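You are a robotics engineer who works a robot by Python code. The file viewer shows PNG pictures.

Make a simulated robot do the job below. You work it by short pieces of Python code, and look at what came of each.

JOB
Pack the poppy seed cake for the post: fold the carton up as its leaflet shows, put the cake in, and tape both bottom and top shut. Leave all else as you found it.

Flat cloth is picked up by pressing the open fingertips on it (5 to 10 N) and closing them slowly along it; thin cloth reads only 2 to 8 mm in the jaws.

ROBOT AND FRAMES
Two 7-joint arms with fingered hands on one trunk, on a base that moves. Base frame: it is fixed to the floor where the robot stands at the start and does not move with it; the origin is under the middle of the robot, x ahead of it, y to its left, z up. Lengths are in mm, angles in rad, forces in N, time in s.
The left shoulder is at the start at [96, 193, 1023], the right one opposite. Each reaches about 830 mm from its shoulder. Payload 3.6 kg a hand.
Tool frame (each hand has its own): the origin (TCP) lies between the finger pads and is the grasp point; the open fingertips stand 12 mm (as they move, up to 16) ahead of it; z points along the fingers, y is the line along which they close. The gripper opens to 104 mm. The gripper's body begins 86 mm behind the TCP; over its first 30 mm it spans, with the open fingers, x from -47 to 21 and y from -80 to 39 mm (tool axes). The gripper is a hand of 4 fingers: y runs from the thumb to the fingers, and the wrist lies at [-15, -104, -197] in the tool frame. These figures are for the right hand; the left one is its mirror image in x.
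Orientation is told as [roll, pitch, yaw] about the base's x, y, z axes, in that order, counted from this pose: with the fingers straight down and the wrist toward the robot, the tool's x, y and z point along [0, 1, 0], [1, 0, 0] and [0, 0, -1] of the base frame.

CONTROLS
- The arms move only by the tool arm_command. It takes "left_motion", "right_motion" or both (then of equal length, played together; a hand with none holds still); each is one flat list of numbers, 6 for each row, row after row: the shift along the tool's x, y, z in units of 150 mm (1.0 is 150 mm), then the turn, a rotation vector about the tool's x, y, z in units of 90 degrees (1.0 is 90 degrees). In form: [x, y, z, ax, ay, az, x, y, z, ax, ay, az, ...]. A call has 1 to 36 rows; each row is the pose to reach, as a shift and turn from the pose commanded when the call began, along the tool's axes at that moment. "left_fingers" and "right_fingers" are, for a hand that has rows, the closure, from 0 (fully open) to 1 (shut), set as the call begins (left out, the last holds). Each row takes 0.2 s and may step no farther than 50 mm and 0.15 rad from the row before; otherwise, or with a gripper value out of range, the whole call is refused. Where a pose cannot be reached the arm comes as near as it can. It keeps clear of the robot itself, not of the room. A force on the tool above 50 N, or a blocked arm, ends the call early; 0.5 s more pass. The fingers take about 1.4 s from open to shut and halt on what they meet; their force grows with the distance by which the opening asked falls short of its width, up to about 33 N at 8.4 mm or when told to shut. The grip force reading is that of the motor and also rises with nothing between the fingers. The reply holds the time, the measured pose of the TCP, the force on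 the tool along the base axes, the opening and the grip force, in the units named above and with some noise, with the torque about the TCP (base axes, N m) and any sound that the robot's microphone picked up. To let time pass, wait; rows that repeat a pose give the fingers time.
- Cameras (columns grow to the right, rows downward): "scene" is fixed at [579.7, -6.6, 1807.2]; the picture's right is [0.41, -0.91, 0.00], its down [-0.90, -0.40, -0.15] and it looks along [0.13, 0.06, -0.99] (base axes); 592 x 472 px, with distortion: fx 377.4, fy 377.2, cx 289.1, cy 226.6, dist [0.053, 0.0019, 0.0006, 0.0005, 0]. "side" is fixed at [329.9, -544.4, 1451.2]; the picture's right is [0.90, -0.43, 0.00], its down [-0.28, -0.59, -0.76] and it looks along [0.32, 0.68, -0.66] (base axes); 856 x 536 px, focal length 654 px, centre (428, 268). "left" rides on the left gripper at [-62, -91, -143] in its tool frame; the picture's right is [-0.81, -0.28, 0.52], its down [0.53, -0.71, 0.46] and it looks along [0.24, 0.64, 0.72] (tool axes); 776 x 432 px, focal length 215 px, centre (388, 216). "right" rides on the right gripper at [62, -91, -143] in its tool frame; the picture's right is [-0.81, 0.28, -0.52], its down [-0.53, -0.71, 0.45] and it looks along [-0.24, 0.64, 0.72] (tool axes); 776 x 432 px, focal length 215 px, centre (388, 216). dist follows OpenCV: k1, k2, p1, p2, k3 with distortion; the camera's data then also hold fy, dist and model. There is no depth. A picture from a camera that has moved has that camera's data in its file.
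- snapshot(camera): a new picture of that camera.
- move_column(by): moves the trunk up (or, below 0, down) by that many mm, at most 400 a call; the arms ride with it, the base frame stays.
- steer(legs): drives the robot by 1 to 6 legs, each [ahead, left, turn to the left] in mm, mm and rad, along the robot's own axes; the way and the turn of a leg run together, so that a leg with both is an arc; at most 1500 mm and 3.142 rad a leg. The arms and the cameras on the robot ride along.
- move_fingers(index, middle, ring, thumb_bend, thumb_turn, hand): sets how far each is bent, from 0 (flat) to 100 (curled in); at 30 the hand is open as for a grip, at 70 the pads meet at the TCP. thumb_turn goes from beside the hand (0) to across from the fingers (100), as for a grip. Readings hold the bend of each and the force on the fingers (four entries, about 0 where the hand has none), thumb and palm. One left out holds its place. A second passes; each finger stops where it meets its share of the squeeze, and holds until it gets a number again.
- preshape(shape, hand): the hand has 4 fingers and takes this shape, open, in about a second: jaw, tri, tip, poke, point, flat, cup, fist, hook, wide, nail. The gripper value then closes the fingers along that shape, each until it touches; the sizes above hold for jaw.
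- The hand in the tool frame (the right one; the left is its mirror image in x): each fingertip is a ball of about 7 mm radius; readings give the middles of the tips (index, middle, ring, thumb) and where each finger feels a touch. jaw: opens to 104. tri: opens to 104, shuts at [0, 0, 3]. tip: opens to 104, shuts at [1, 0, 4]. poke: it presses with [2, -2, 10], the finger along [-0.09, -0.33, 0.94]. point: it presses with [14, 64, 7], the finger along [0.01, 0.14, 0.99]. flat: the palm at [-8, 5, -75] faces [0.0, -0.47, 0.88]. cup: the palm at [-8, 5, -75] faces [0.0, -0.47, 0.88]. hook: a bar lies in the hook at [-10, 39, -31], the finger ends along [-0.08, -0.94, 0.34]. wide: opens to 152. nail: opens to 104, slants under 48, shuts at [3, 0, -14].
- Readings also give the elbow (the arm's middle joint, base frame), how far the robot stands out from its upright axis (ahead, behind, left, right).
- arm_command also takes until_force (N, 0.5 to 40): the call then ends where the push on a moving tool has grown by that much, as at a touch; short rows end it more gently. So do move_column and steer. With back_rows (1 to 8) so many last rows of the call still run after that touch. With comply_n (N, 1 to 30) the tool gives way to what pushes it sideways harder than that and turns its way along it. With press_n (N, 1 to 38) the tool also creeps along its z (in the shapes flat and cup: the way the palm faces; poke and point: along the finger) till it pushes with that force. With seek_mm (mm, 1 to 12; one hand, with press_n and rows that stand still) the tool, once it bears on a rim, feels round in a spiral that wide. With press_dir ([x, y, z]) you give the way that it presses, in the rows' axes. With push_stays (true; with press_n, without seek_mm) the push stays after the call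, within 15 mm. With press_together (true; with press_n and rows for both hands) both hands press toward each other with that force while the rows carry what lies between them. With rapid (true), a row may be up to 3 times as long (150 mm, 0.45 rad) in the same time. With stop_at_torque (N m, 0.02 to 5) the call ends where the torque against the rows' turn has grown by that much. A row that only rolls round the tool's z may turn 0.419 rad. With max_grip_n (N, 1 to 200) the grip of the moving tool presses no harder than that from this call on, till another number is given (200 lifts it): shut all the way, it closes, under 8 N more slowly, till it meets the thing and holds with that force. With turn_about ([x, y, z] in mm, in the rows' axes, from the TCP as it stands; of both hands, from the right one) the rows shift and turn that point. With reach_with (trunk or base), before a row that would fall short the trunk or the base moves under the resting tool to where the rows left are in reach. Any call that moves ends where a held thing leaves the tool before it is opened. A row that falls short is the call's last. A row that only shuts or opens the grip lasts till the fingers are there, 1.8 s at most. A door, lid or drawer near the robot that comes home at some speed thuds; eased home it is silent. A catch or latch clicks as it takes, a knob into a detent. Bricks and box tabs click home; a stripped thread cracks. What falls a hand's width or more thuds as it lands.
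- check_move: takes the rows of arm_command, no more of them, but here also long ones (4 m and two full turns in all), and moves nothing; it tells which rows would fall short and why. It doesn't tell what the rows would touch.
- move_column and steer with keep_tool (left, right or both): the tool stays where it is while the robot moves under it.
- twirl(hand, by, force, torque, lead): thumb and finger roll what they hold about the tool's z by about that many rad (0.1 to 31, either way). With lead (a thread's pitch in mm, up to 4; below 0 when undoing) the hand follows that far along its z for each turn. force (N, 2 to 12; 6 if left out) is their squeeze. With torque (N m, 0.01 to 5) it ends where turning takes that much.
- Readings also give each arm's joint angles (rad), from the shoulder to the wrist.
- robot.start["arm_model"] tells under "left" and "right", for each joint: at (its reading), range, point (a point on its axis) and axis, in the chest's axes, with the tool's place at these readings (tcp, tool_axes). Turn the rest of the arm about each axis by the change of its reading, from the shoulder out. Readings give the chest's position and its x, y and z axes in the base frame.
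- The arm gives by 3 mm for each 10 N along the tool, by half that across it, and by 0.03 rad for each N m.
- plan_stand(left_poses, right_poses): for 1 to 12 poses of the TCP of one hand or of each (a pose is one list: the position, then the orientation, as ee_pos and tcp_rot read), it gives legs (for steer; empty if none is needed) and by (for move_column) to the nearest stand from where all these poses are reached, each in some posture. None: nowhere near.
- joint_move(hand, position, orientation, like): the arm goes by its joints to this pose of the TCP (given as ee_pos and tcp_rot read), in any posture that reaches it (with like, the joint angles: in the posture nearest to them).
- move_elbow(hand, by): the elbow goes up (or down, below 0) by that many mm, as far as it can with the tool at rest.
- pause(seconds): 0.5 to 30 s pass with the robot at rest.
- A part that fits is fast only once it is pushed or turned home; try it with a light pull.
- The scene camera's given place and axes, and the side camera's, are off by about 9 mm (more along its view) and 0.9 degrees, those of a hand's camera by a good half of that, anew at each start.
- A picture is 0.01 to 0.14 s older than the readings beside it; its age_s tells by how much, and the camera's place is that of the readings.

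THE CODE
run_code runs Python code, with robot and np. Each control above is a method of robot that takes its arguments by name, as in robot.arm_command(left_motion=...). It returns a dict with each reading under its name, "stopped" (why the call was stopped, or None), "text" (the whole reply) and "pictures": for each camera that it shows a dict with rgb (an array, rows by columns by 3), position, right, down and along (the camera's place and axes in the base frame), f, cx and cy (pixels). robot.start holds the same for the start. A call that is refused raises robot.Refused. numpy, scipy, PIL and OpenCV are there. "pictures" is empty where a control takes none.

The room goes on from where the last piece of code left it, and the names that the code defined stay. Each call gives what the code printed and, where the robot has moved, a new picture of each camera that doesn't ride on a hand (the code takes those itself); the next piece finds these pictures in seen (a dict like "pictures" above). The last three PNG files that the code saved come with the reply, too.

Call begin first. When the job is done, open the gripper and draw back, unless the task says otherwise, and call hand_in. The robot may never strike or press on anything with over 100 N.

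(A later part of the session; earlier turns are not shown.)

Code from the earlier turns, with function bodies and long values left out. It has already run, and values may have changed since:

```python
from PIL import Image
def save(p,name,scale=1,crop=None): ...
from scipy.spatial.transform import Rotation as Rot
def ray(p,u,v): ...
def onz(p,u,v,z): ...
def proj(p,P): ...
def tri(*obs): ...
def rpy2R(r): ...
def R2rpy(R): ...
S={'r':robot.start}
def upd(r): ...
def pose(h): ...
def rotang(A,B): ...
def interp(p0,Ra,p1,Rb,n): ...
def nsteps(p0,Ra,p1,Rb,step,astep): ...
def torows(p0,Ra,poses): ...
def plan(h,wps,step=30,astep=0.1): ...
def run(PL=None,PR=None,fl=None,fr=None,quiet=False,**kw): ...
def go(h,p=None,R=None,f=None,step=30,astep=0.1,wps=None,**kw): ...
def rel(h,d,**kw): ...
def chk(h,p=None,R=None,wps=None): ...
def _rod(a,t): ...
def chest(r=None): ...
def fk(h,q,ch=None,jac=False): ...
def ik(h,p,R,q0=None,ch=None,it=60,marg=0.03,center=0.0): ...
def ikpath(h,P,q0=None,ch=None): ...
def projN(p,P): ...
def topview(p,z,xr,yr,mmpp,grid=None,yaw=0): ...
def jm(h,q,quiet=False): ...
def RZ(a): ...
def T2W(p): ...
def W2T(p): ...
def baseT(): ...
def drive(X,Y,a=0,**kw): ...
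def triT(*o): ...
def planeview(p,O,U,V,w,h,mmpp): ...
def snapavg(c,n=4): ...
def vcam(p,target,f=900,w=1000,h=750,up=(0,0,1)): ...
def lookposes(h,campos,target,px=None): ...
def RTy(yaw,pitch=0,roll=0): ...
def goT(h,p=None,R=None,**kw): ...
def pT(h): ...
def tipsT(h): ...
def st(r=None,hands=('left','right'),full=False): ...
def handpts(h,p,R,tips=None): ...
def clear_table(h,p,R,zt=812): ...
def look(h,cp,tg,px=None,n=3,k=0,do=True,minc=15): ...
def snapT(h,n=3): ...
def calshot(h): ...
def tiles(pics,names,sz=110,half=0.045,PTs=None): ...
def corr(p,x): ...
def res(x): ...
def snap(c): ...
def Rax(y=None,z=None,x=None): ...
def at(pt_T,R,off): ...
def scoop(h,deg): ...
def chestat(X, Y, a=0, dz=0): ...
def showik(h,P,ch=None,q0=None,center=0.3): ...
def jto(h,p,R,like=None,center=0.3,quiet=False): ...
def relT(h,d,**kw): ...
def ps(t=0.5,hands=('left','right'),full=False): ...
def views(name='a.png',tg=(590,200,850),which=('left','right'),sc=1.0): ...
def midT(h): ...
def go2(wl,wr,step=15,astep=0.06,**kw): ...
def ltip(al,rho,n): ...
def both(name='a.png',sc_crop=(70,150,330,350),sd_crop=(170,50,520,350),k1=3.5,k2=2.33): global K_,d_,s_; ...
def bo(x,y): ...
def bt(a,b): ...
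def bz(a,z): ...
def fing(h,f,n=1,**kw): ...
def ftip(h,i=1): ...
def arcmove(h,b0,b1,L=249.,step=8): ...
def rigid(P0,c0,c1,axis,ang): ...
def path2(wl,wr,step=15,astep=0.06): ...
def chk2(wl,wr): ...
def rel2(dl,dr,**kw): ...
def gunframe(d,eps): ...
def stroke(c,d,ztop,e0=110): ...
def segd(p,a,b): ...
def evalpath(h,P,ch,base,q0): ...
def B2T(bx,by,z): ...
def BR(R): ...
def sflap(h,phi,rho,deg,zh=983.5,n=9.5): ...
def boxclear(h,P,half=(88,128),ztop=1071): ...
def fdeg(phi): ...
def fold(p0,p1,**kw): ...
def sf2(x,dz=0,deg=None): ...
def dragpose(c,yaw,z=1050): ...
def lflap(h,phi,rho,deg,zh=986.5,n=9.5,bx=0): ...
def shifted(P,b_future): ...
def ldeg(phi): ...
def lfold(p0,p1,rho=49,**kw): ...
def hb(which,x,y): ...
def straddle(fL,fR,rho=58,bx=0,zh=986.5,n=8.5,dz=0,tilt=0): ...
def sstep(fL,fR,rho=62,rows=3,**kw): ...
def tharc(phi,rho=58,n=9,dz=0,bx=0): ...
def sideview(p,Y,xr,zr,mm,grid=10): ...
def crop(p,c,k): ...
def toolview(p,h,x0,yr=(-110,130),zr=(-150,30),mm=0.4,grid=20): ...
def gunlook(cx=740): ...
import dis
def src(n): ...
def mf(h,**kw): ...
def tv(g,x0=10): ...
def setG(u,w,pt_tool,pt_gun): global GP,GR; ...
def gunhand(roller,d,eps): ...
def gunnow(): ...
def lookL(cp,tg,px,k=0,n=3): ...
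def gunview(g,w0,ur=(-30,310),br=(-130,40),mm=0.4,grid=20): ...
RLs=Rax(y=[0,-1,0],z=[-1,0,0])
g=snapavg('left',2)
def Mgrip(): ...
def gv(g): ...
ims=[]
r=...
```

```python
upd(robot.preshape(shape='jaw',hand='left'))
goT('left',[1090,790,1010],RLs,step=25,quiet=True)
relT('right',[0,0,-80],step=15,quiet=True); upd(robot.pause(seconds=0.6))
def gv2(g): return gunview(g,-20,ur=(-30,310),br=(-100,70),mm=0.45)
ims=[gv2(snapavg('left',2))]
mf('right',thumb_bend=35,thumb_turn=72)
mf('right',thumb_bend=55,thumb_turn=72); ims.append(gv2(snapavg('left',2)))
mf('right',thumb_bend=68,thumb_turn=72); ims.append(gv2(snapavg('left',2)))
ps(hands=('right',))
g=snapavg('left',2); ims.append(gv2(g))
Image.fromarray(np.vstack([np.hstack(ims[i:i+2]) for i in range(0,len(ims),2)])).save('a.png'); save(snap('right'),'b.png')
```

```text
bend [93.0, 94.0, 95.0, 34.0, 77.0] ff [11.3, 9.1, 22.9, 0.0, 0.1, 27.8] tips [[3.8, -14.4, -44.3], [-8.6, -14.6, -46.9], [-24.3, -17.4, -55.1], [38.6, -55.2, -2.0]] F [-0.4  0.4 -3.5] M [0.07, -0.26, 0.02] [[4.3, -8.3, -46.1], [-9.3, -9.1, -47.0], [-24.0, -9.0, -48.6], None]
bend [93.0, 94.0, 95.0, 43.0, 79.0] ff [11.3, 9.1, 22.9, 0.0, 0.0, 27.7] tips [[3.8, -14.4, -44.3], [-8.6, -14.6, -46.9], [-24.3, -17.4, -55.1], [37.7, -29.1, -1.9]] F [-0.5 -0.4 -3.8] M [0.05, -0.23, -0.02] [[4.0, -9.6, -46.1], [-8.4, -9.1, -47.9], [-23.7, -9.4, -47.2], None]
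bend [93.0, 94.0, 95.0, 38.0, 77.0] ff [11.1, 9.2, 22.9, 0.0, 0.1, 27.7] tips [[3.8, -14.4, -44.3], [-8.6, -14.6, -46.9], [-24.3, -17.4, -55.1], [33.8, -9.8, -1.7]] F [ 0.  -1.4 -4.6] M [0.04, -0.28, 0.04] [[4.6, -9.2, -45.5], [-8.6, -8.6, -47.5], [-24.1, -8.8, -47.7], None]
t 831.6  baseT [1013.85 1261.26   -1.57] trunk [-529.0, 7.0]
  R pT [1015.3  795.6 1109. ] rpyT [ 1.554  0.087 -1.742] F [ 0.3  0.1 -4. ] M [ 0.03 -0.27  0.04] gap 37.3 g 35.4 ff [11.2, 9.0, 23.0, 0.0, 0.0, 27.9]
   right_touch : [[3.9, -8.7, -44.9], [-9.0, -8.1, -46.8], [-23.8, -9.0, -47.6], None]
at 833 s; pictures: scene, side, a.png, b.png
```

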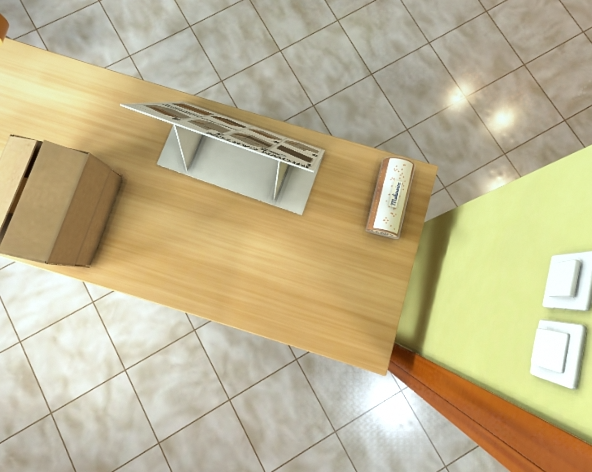

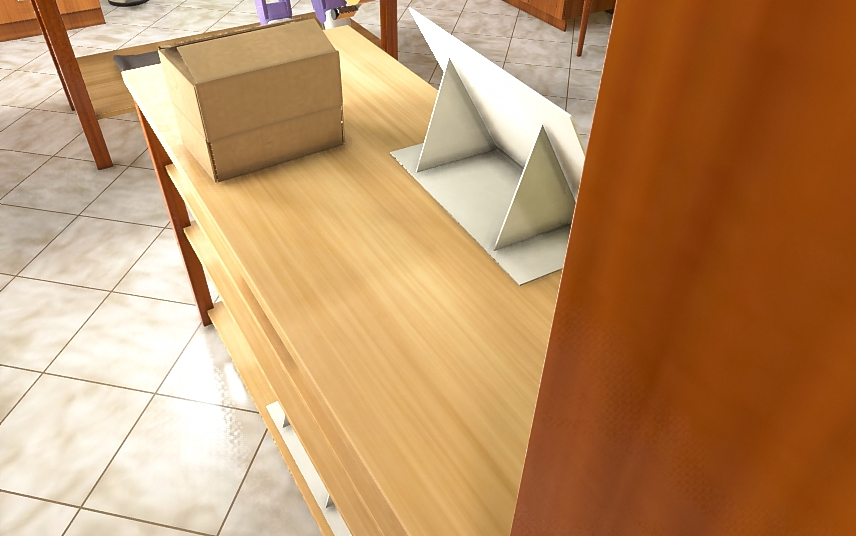

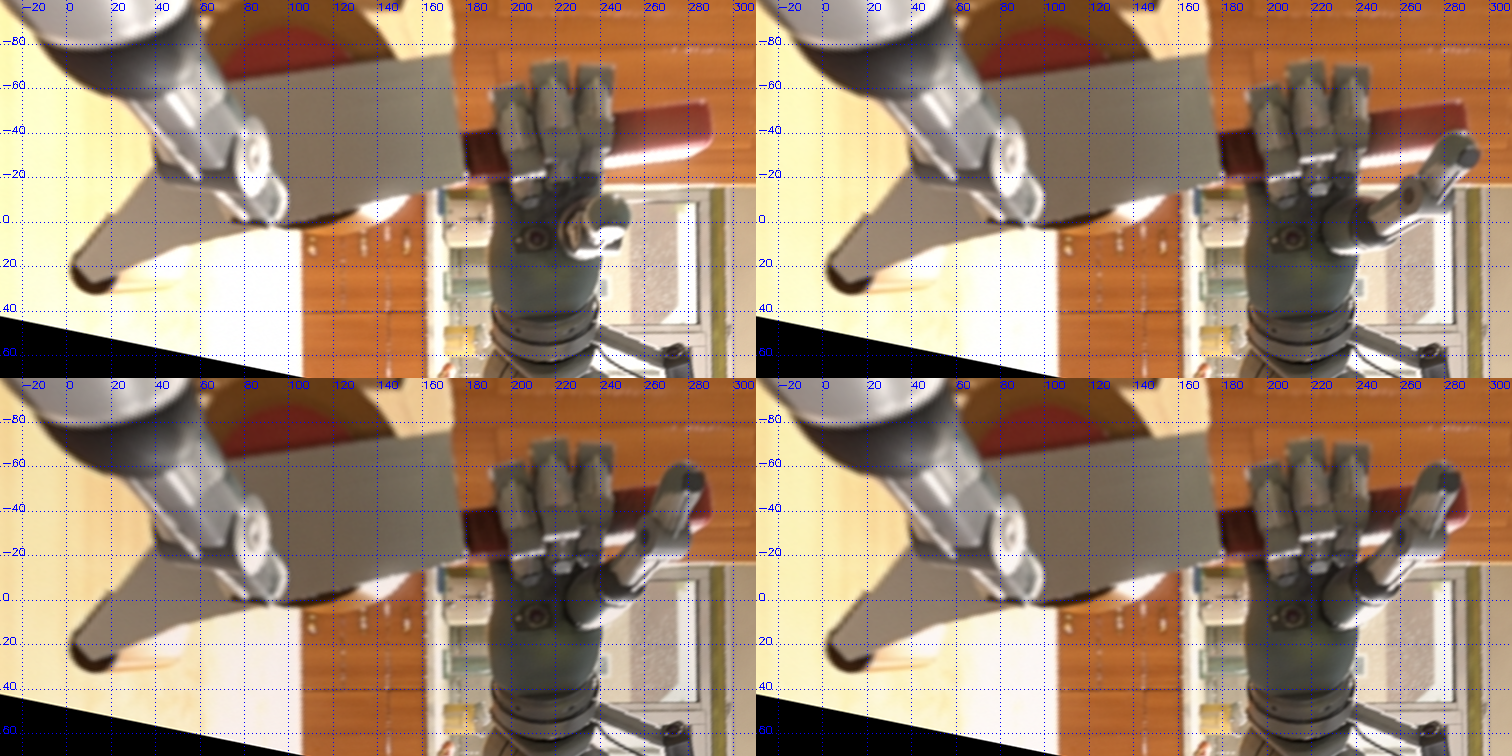

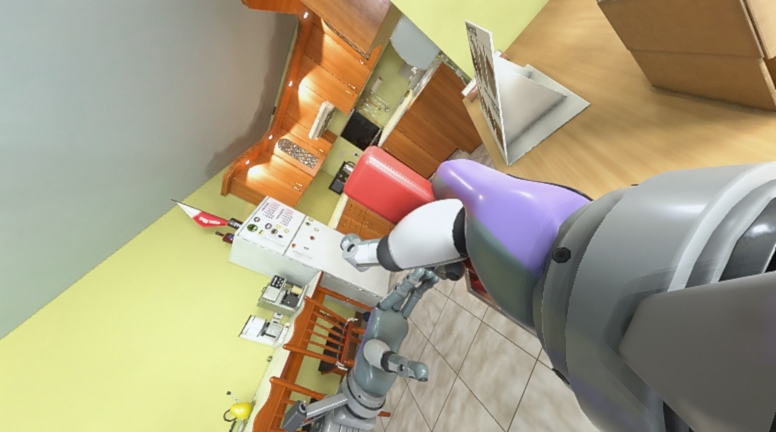

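```python
ims=[]
for bnd in (78,88,100):
    mf('right',thumb_bend=bnd,thumb_turn=72); ims.append(gv2(snapavg('left',2)))
ps(hands=('right',))
g=snapavg('left',2); ims.append(gv2(g))
Image.fromarray(np.vstack([np.hstack(ims[i:i+2]) for i in range(0,len(ims),2)])).save('a.png'); save(snap('right'),'b.png')
```

```text
bend [93.0, 94.0, 95.0, 86.0, 77.0] ff [11.7, 9.0, 22.8, 0.0, 0.1, 27.8] tips [[3.8, -14.4, -44.3], [-8.6, -14.6, -46.9], [-24.3, -17.4, -55.1], [31.6, 6.9, -7.8]] F [-0.7 -0.7 -4.3] M [0.05, -0.28, 0.01] [[5.2, -9.1, -46.5], [-8.5, -8.8, -47.9], [-23.8, -9.4, -48.3], None]
bend [93.0, 94.0, 95.0, 88.0, 78.0] ff [12.9, 9.0, 22.1, 0.0, 4.1, 30.1] tips [[3.8, -14.4, -44.3], [-9.4, -14.4, -47.0], [-24.3, -17.4, -55.1], [28.2, 16.9, -14.6]] F [ 0.2  0.8 -4. ] M [0.05, -0.22, -0.01] [[5.5, -9.9, -45.4], [-8.8, -8.9, -47.4], [-23.3, -9.1, -48.1], [20.5, -8.9, -44.5]]
bend [93.0, 94.0, 95.0, 92.0, 78.0] ff [17.7, 7.5, 20.1, 0.0, 26.5, 43.5] tips [[3.9, -13.7, -45.8], [-9.4, -13.9, -48.0], [-24.3, -16.7, -53.7], [28.5, 23.1, -20.9]] F [ 0.1 -0.2 -4.7] M [0.01, -0.24, 0.0] [[10.6, 22.5, -74.3], [-8.8, -8.9, -46.1], [-23.4, -8.5, -47.4], [21.0, -7.7, -45.4]]
t 839.0  baseT [1013.85 1261.26   -1.57] trunk [-529.0, 7.0]
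  R pT [1015.3  795.6 1109. ] rpyT [ 1.554  0.087 -1.742] F [ 0.3 -0.  -3.8] M [ 0.03 -0.27 -0.02] gap 34.9 g 58.3 ff [17.8, 7.6, 20.2, 0.1, 26.5, 43.7]
   right_touch : [[11.4, 22.1, -73.8], [-9.3, -9.4, -47.0], [-23.5, -8.3, -47.4], [21.1, -6.9, -46.4]]
at 840 s; pictures: scene, side, a.png, b.png
```

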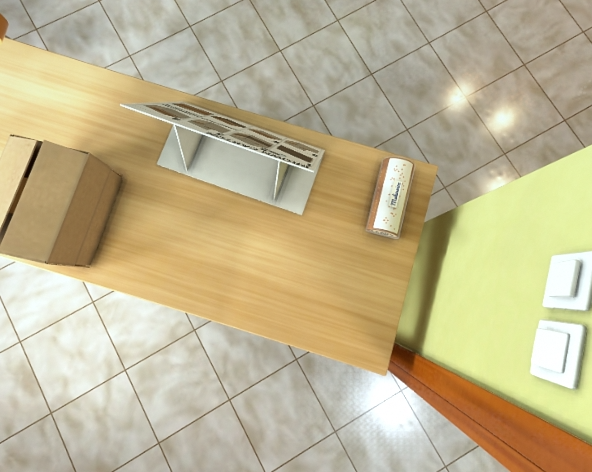

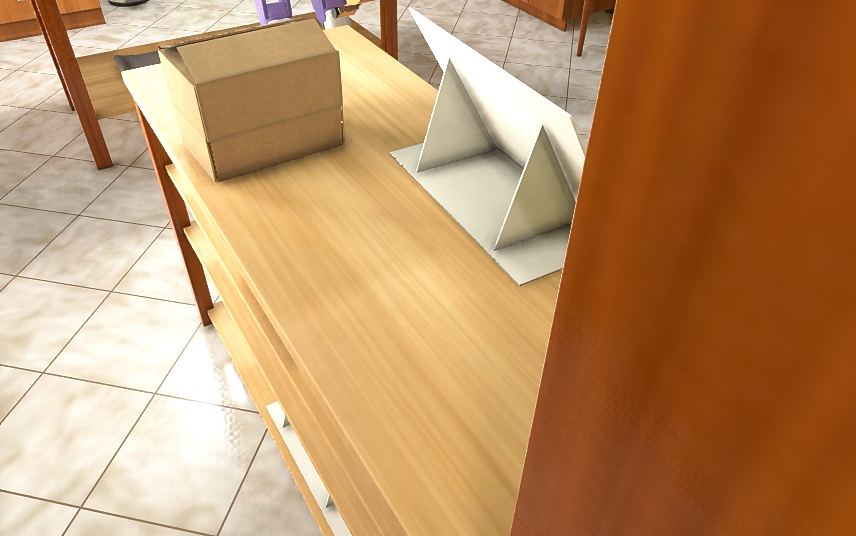

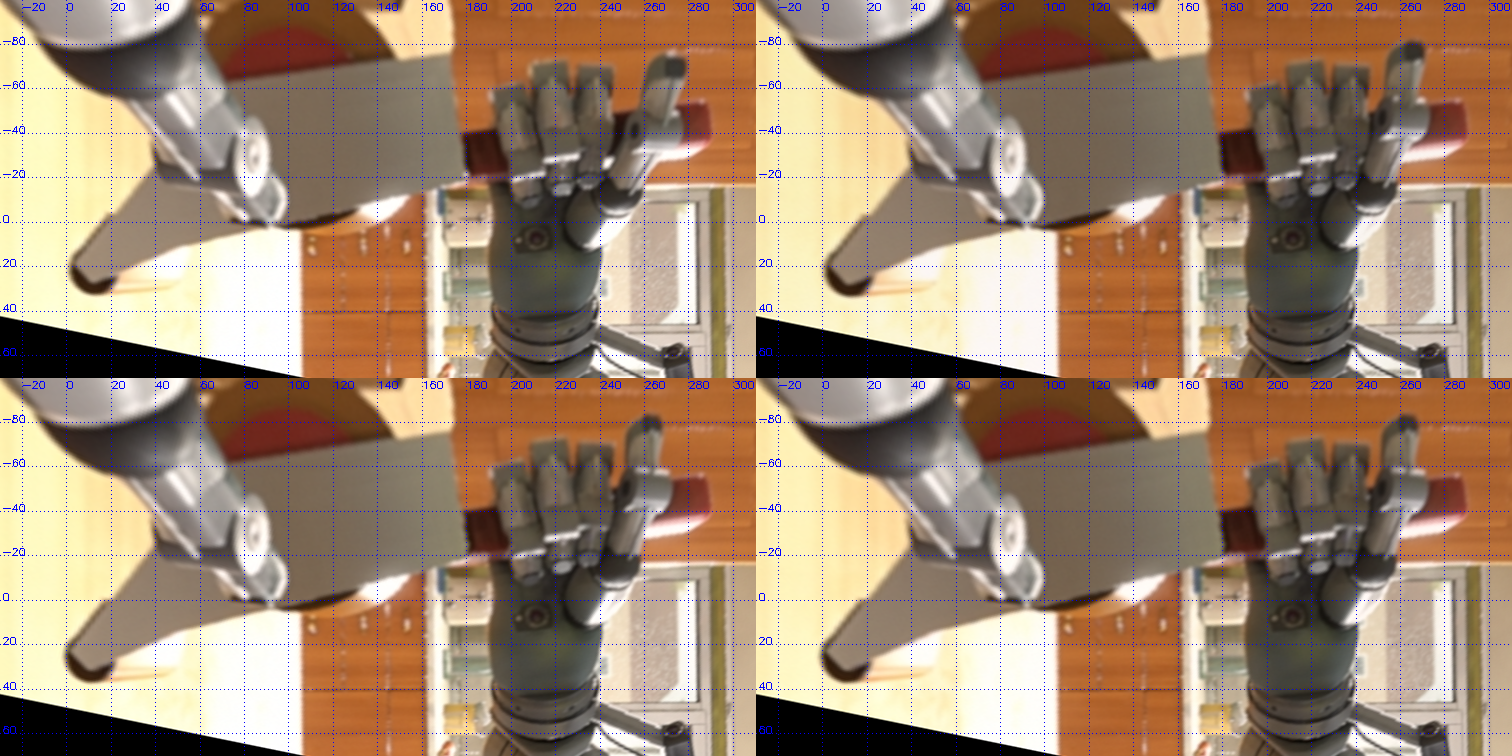

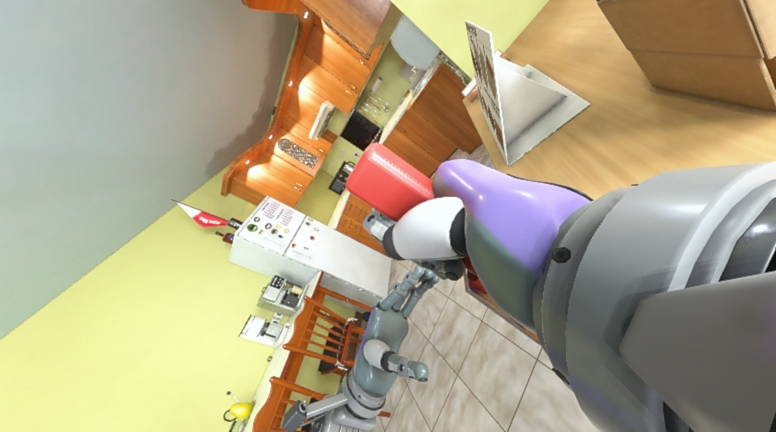

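```python
mf('right',index=100,middle=100,ring=100)
relT('right',[0,0,80],step=15,quiet=True); ps(hands=('right',))
V=[]
for cp,px in (([1180,860,1070],(560,200)),([1130,700,1040],(560,220)),([1120,960,1080],(560,200))):
    o=lookposes('left',T2W(cp),T2W([965,830,1040]),px)
    x=o[0]; p,R=x[1],x[2]
    pts=np.array([W2T(a) for a,_ in handpts('left',p,R)])
    print(cp,round(x[0],2),W2T(p).round(),'minX',pts[:,0].min().round(), pts[:4].round().tolist())
```

```text
bend [93.0, 95.0, 96.0, 92.0, 78.0] ff [24.5, 10.6, 28.8, 0.0, 30.0, 57.1] tips [[4.3, -13.4, -45.6], [-10.2, -14.2, -49.2], [-23.2, -15.9, -55.3], [32.2, 22.7, -22.1]] F [ 0.   0.5 -4.1] M [0.03, -0.29, -0.01] [[4.4, -8.2, -47.4], [-10.2, -7.6, -47.2], [-24.7, -9.0, -48.0], [22.0, -7.3, -46.2]]
t 845.7  baseT [1013.85 1261.26   -1.57] trunk [-529.0, 7.0]
  R pT [1012.8  794.4 1187.1] rpyT [ 1.554  0.087 -1.742] F [ 0.   0.  -4.2] M [ 0.01 -0.26  0.01] gap 36.4 g 75.3 ff [24.6, 10.5, 29.0, 0.0, 29.5, 56.5]
   right_touch : [[4.9, -10.0, -46.9], [-9.9, -7.8, -47.1], [-25.4, -9.1, -48.4], [21.5, -7.1, -45.3]]
[1180, 860, 1070] 0.56 [1067.  817.  936.] minX 1049.0 [[1049.0, 764.0, 931.0], [1056.0, 762.0, 914.0], [1066.0, 762.0, 901.0], [1080.0, 876.0, 947.0]]
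Traceback (most recent call last):
  File "code115", line 7, in <module>
    x=o[0]; p,R=x[1],x[2]
      ~^^^
IndexError: list index out of range
at 846 s; pictures: scene, side
```

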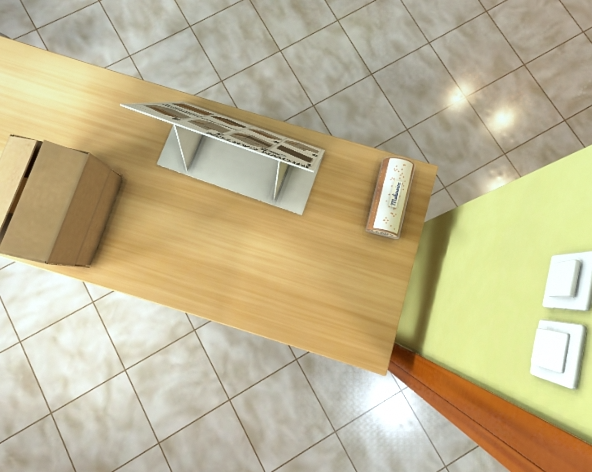

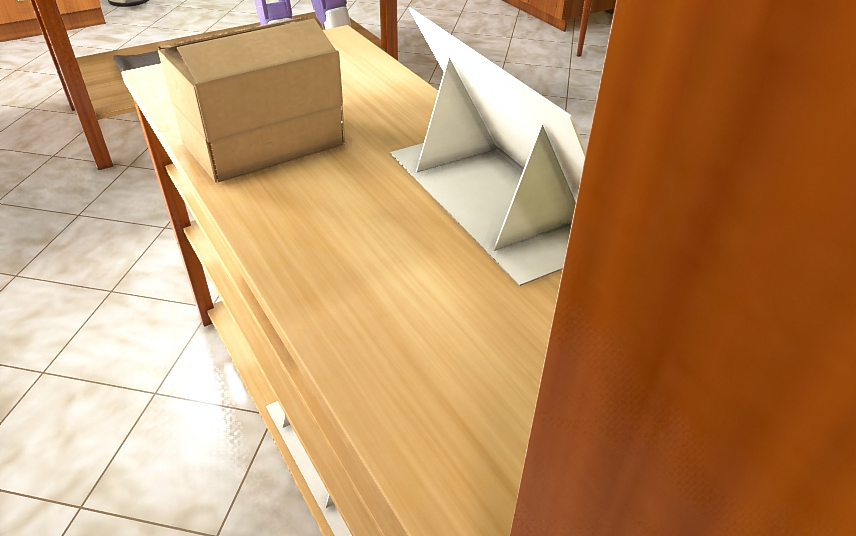

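```python
RLv=RZ(0)@Rax(y=[0,-1,0],z=[-1,0,-0.35])
goT('left',[1100,790,990],RLv,step=25,quiet=True)
p0,R0=pose('right'); c0=p0+R0@np.array([-10,0,-61.])
VW=[]
def grab():
    upd(robot.pause(seconds=0.7)); g=snapavg('left',3); VW.append((g,pose('right'))); return g
ims=[]
for a in (0,0.6,-0.55):
    Ra=RZ(a); go('right',c0+Ra@(p0-c0),Ra@R0,astep=0.08,quiet=True)
    g=grab(); print(a,rotang(pose('right')[1],Ra@R0),pT('right'))
    ims.append(gunview(g,-29,ur=(-30,310),br=(-110,60),mm=0.3,grid=10))
go('right',p0,R0,astep=0.08,quiet=True)
Image.fromarray(ims[0]).save('a.png');Image.fromarray(ims[1]).save('b.png');Image.fromarray(ims[2]).save('c.png')
```

```text
0 0.0031622775415829463 [1014.04   795.211 1186.5  ]
0.6 0.8348157017680783 [ 980.53   797.035 1198.3  ]
-0.55 0.4824308921181844 [ 990.534  800.016 1160.5  ]
at 866 s; pictures: scene, side, a.png, b.png, c.png
```

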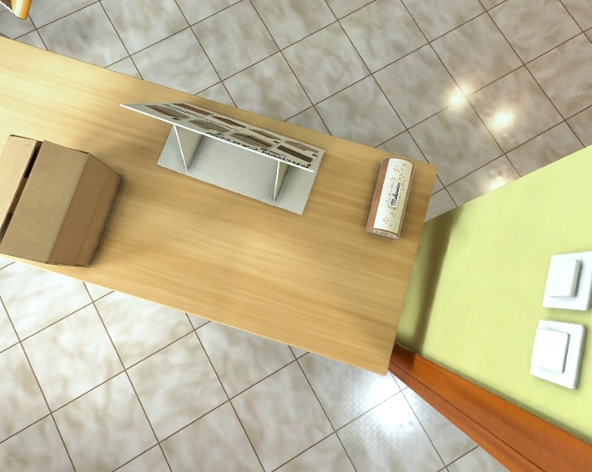

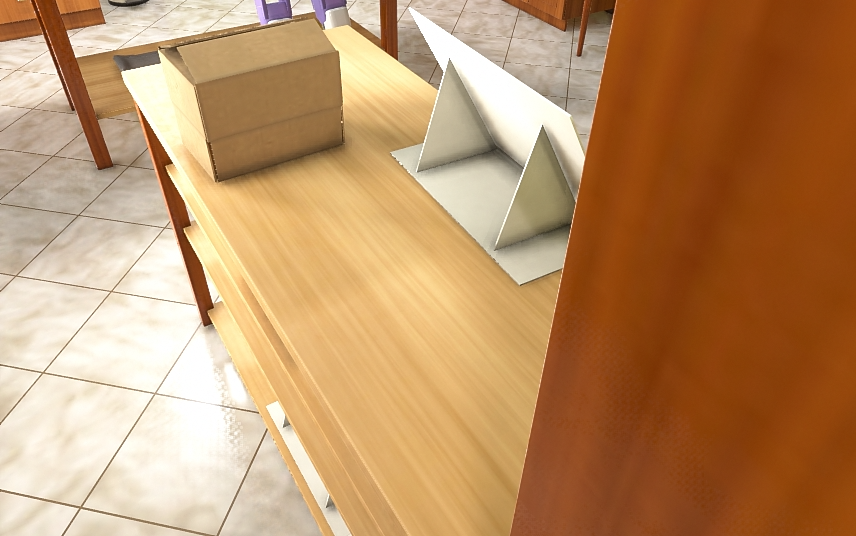

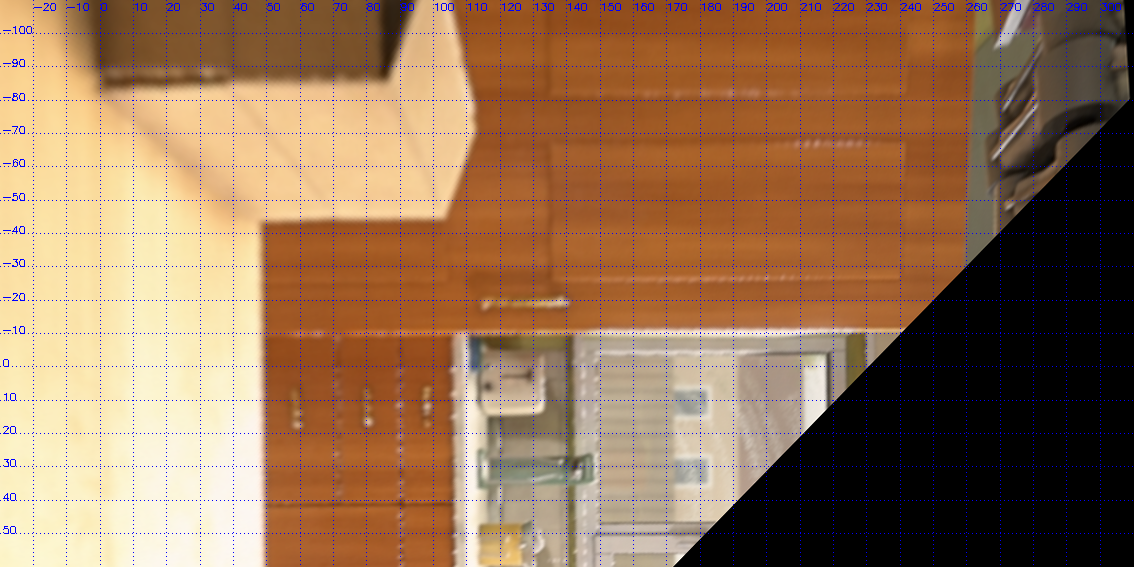

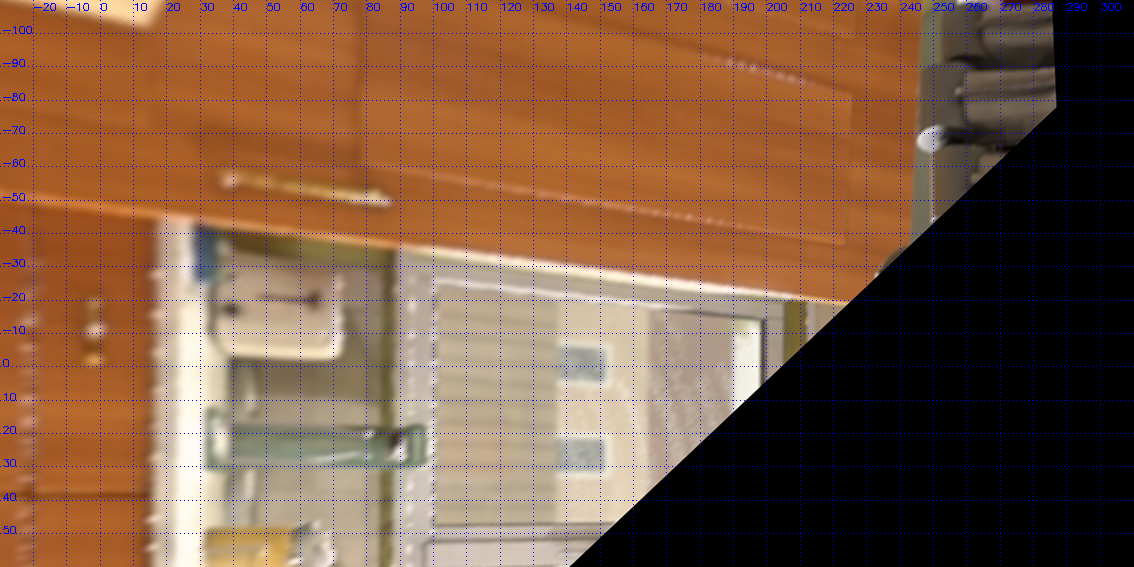

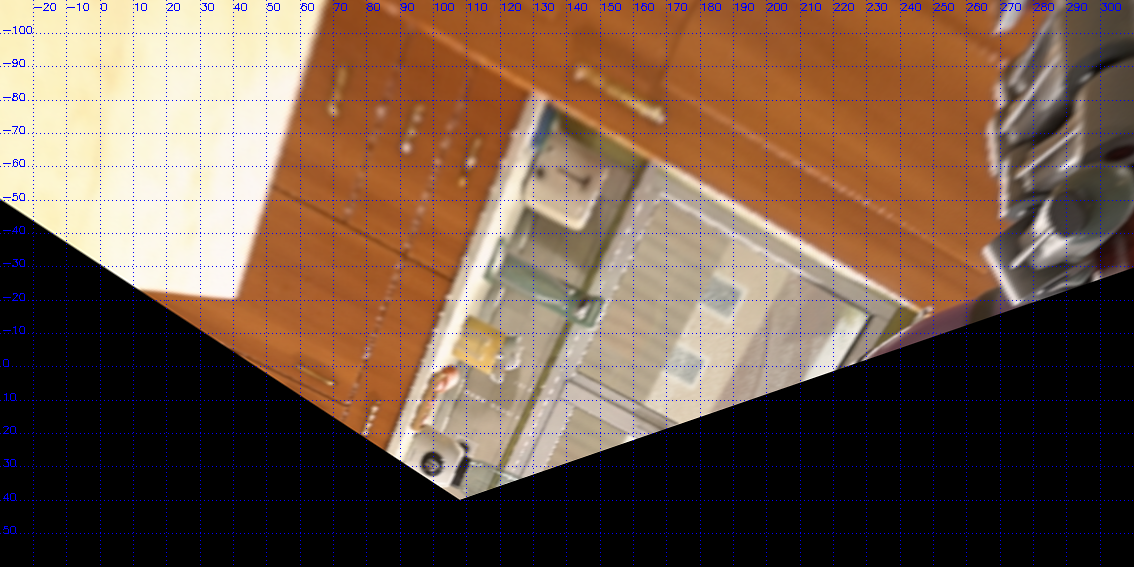

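```python
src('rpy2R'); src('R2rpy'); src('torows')
R0=np.array([[0,1,0],[1,0,0],[0,0,-1.]])
ps(full=True)
print(gunnow())
save(snapavg('left',2),'a.png'); save(snapavg('right',2),'b.png')
# which globals do my helpers use?
import types
used=set()
def names(co):
    s=set(i.argval for i in dis.get_instructions(co) if i.opname=='LOAD_GLOBAL')
    for c in co.co_consts:
        if isinstance(c,types.CodeType): s|=names(c)
    return s
G_=globals()
for n,f in list(G_.items()):
    if isinstance(f,types.FunctionType) and f.__globals__ is G_:
        for k in names(f.__code__):
            if k in G_ and not isinstance(G_[k],(types.FunctionType,types.ModuleType)): used.add((k,n))
import collections
dd=collections.defaultdict(list)
for k,n in used: dd[k].append(n)
print(dict(dd))
```

```text
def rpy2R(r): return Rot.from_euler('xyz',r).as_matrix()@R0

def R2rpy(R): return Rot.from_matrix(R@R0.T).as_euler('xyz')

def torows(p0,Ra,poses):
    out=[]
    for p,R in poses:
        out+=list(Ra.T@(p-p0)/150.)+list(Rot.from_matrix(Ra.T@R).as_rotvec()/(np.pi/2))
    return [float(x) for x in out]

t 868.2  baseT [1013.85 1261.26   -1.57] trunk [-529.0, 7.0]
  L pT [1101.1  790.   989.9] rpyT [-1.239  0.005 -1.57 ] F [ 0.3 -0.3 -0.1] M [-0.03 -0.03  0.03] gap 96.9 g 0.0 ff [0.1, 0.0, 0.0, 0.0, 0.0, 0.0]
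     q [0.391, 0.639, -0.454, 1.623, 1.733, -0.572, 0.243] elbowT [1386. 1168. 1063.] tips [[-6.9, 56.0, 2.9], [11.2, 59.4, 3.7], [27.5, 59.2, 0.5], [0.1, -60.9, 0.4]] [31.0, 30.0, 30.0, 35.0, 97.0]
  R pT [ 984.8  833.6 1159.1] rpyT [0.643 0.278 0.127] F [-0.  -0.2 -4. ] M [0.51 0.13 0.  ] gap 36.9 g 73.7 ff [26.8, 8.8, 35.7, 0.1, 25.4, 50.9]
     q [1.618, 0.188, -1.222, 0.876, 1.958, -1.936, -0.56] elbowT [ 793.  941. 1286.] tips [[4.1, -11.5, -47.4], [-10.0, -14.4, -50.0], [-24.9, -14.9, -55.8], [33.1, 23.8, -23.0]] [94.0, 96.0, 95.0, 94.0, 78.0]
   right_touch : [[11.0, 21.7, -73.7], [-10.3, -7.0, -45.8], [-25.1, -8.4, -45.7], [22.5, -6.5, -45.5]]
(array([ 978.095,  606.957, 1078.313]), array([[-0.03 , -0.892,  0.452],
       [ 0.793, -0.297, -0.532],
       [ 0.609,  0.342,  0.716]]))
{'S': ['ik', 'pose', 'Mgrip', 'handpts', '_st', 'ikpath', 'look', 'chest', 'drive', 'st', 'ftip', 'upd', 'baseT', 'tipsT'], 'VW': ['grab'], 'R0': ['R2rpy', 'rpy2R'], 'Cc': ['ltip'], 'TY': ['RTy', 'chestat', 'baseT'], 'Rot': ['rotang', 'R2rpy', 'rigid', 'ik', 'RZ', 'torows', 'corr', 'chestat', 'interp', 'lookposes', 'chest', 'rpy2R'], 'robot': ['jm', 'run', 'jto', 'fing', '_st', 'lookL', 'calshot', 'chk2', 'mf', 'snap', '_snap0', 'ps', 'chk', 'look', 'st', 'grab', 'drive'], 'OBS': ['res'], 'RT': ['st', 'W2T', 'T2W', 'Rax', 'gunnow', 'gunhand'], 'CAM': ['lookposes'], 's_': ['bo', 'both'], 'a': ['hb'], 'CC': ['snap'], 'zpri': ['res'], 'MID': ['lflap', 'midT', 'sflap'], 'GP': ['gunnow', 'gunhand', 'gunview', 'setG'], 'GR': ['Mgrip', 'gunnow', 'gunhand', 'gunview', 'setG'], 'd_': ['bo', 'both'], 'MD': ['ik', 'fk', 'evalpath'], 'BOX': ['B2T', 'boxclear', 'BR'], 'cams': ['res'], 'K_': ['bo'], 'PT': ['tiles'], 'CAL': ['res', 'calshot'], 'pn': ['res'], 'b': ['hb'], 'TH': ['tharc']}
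at 869 s; pictures: scene, side, a.png, b.png
```

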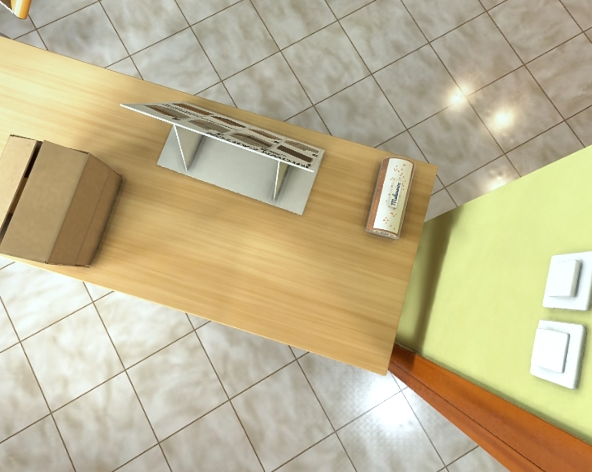

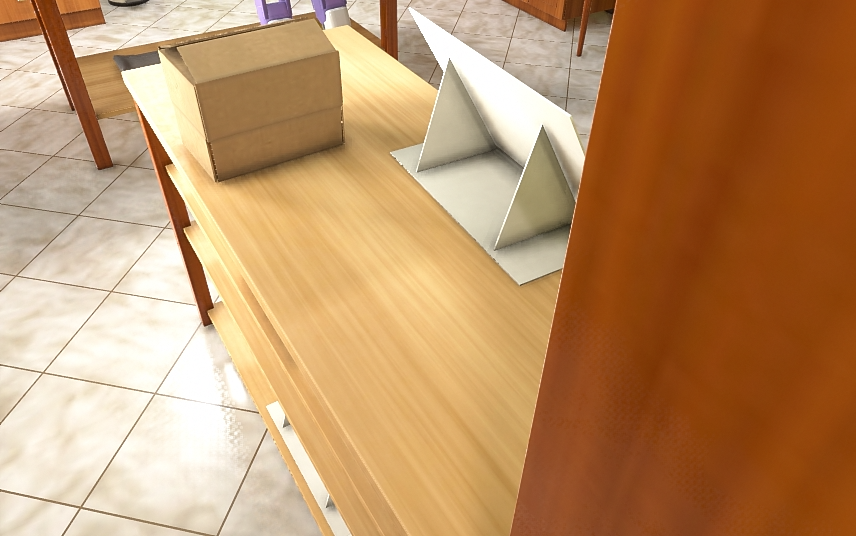

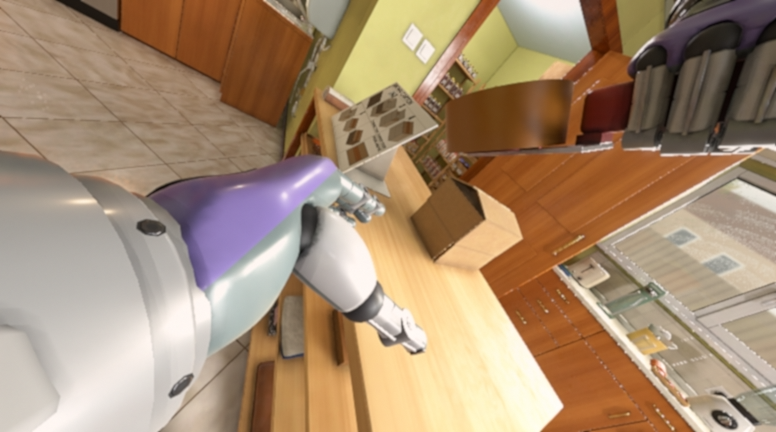

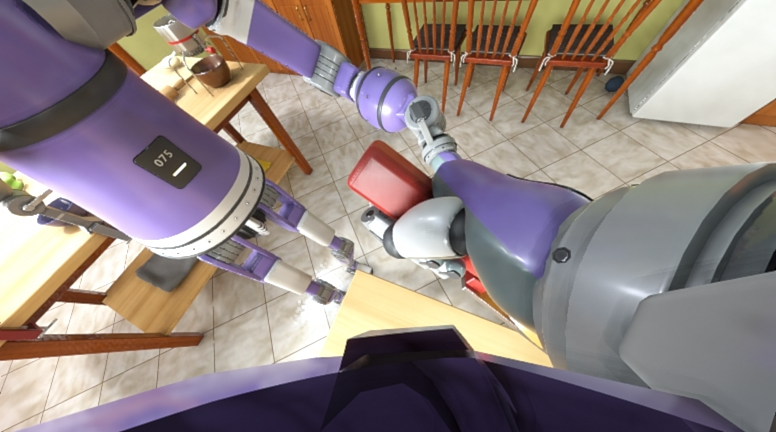

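```python
def rpy2R(r,_R=np.array([[0,1,0],[1,0,0],[0,0,-1.]])): return Rot.from_euler('xyz',r).as_matrix()@_R
def R2rpy(R,_R=np.array([[0,1,0],[1,0,0],[0,0,-1.]])): return Rot.from_matrix(R@_R.T).as_euler('xyz')
goT('left',[1220,800,1000],RLv,step=25)
PW=gunhand([954,841,960],[0,1],90)
Pl=plan('right',[PW],step=25,astep=0.08); print(len(Pl))
showik('right',Pl[::3]+[Pl[-1]])
for p,R in Pl[::3]: print(W2T(p).round(),W2T(p+R@GP).round())
print(chk('right',*PW))
```

```text
t 872.3  baseT [1013.85 1261.26   -1.57] trunk [-529.0, 7.0]
  L pT [1220.   800.5  997.3] rpyT [-1.234 -0.004 -1.569] F [-0.   0.7  0.3] M [ 0.01  0.01 -0.01] gap 96.9 g 0.0 ff [0.0, 0.0, 0.0, 0.0, 0.1, 0.0]
   right_touch : [[10.6, 22.2, -73.3], [-10.3, -6.5, -46.0], [-25.0, -7.8, -47.1], [22.4, -6.4, -44.7]]
28
r err 0.0 0.0 q [ 1.68  0.24 -1.39  0.9   2.14 -1.83 -0.55] elb [ 778.  941. 1300.] wr [ 929.  695. 1328.]
r err 0.0 0.0 q [ 1.58  0.33 -1.22  0.97  2.13 -1.75 -0.39] elb [ 750.  948. 1274.] wr [ 889.  697. 1314.]
r err 0.0 0.0 q [ 1.45  0.41 -1.04  1.09  2.09 -1.64 -0.22] elb [ 724.  961. 1242.] wr [ 853.  708. 1298.]
r err 0.0 0.0 q [ 1.3   0.47 -0.85  1.23  2.02 -1.53 -0.04] elb [ 703.  980. 1205.] wr [ 823.  728. 1279.]
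r err 0.0 0.0 q [ 1.12  0.5  -0.66  1.39  1.94 -1.4   0.14] elb [ 689. 1005. 1166.] wr [ 801.  755. 1259.]
r err 0.0 0.0 q [ 0.95  0.51 -0.5   1.55  1.83 -1.26  0.32] elb [ 683. 1034. 1130.] wr [ 788.  787. 1240.]
r err 0.0 0.0 q [ 0.78  0.51 -0.4   1.72  1.7  -1.09  0.51] elb [ 681. 1064. 1099.] wr [ 785.  824. 1222.]
r err 0.0 0.0 q [ 0.65  0.52 -0.36  1.87  1.54 -0.9   0.75] elb [ 677. 1094. 1078.] wr [ 793.  862. 1206.]
r err 0.0 0.0 q [ 0.55  0.54 -0.38  2.02  1.24 -0.7   1.1 ] elb [ 673. 1119. 1065.] wr [ 810.  899. 1194.]
r err 0.0 0.0 q [ 0.43  0.4  -0.32  2.14  0.82 -0.72  1.45] elb [ 712. 1145. 1034.] wr [ 837.  933. 1186.]
r err 0.0 0.0 q [ 0.42  0.39 -0.31  2.14  0.82 -0.73  1.45] elb [ 713. 1145. 1033.] wr [ 837.  933. 1186.]
[ 986.  832. 1160.] [ 967.  608. 1074.]
[ 989.  828. 1163.] [ 935.  618. 1060.]
[ 992.  824. 1166.] [ 909.  635. 1043.]
[ 995.  820. 1170.] [ 889.  658. 1026.]
[ 998.  816. 1173.] [ 878.  687. 1009.]
[1001.  812. 1176.] [876. 719. 993.]
[1005.  808. 1179.] [882. 753. 979.]
[1008.  804. 1182.] [898. 786. 969.]
[1011.  799. 1185.] [923. 816. 962.]
[1014.  795. 1189.] [954. 841. 960.]
every row is in reach
right fingertips at the last pose, as now bent (base frame): [[871.0, 919.0, 1195.0], [868.0, 923.0, 1181.0], [863.0, 926.0, 1166.0], [893.0, 880.0, 1220.0]]
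at 873 s; pictures: scene, side
```

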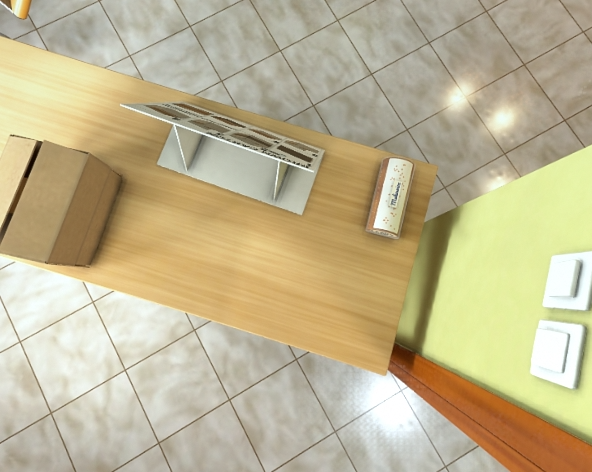

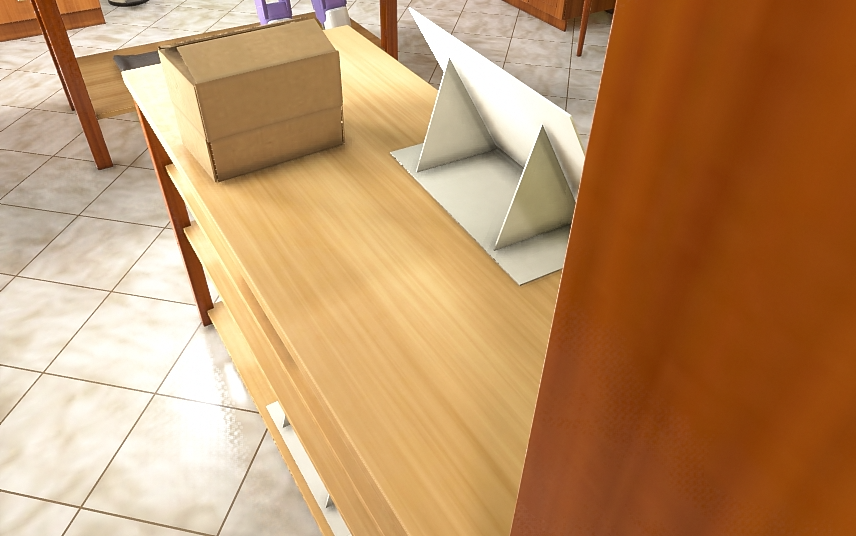

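```python
go('right',*PW,step=25,astep=0.08)
goT('left',[1100,790,990],RLv,step=25,quiet=True)
pw,Rw=pose('right'); cw=pw+Rw@np.array([-10,0,-61.])
VW=[]; ims=[]
for ang in (0,0.55,-0.5):
    Ra=RZ(ang); go('right',cw+Ra@(pw-cw),Ra@Rw,astep=0.08,quiet=True)
    g=grab(); print(ang,rotang(pose('right')[1],Ra@Rw),pT('right'))
    ims.append(gunview(g,-29,ur=(-30,310),br=(-110,60),mm=0.3,grid=10))
go('right',pw,Rw,astep=0.08,quiet=True); ps(hands=('right',))
Image.fromarray(ims[0]).save('a.png');Image.fromarray(ims[1]).save('b.png');Image.fromarray(ims[2]).save('c.png')
```

```text
t 880.8  baseT [1013.85 1261.26   -1.57] trunk [-529.0, 7.0]
  R pT [1014.6  794.6 1188.5] rpyT [ 1.56   0.097 -1.738] F [-0.8  0.3 -4.4] M [-0.01 -0.2  -0.01] gap 37.2 g 69.4 ff [30.9, 8.0, 33.0, 0.1, 23.2, 43.5]
   right_touch : [[10.5, 21.4, -69.8], [-10.2, -6.0, -45.1], [-24.9, -7.7, -45.7], [22.7, -4.4, -45.0]]
0 0.0020000000000001653 [1014.667  794.536 1188.3  ]
0.55 0.01010411889558866 [1011.486  827.411 1188.8  ]
-0.5 0.007667791287457683 [1001.275  768.993 1188.3  ]
t 894.6  baseT [1013.85 1261.26   -1.57] trunk [-529.0, 7.0]
  R pT [1016.   793.2 1188.4] rpyT [ 1.558  0.1   -1.738] F [ 0.2 -0.  -4.4] M [-0.01 -0.26  0.  ] gap 37.2 g 65.1 ff [31.8, 8.2, 33.4, 0.0, 21.3, 35.7]
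   right_touch : [[11.0, 21.2, -65.3], [-10.0, -5.9, -45.3], [-25.3, -6.1, -44.6], [23.7, -3.9, -43.8]]
at 895 s; pictures: scene, side, a.png, b.png, c.png
```

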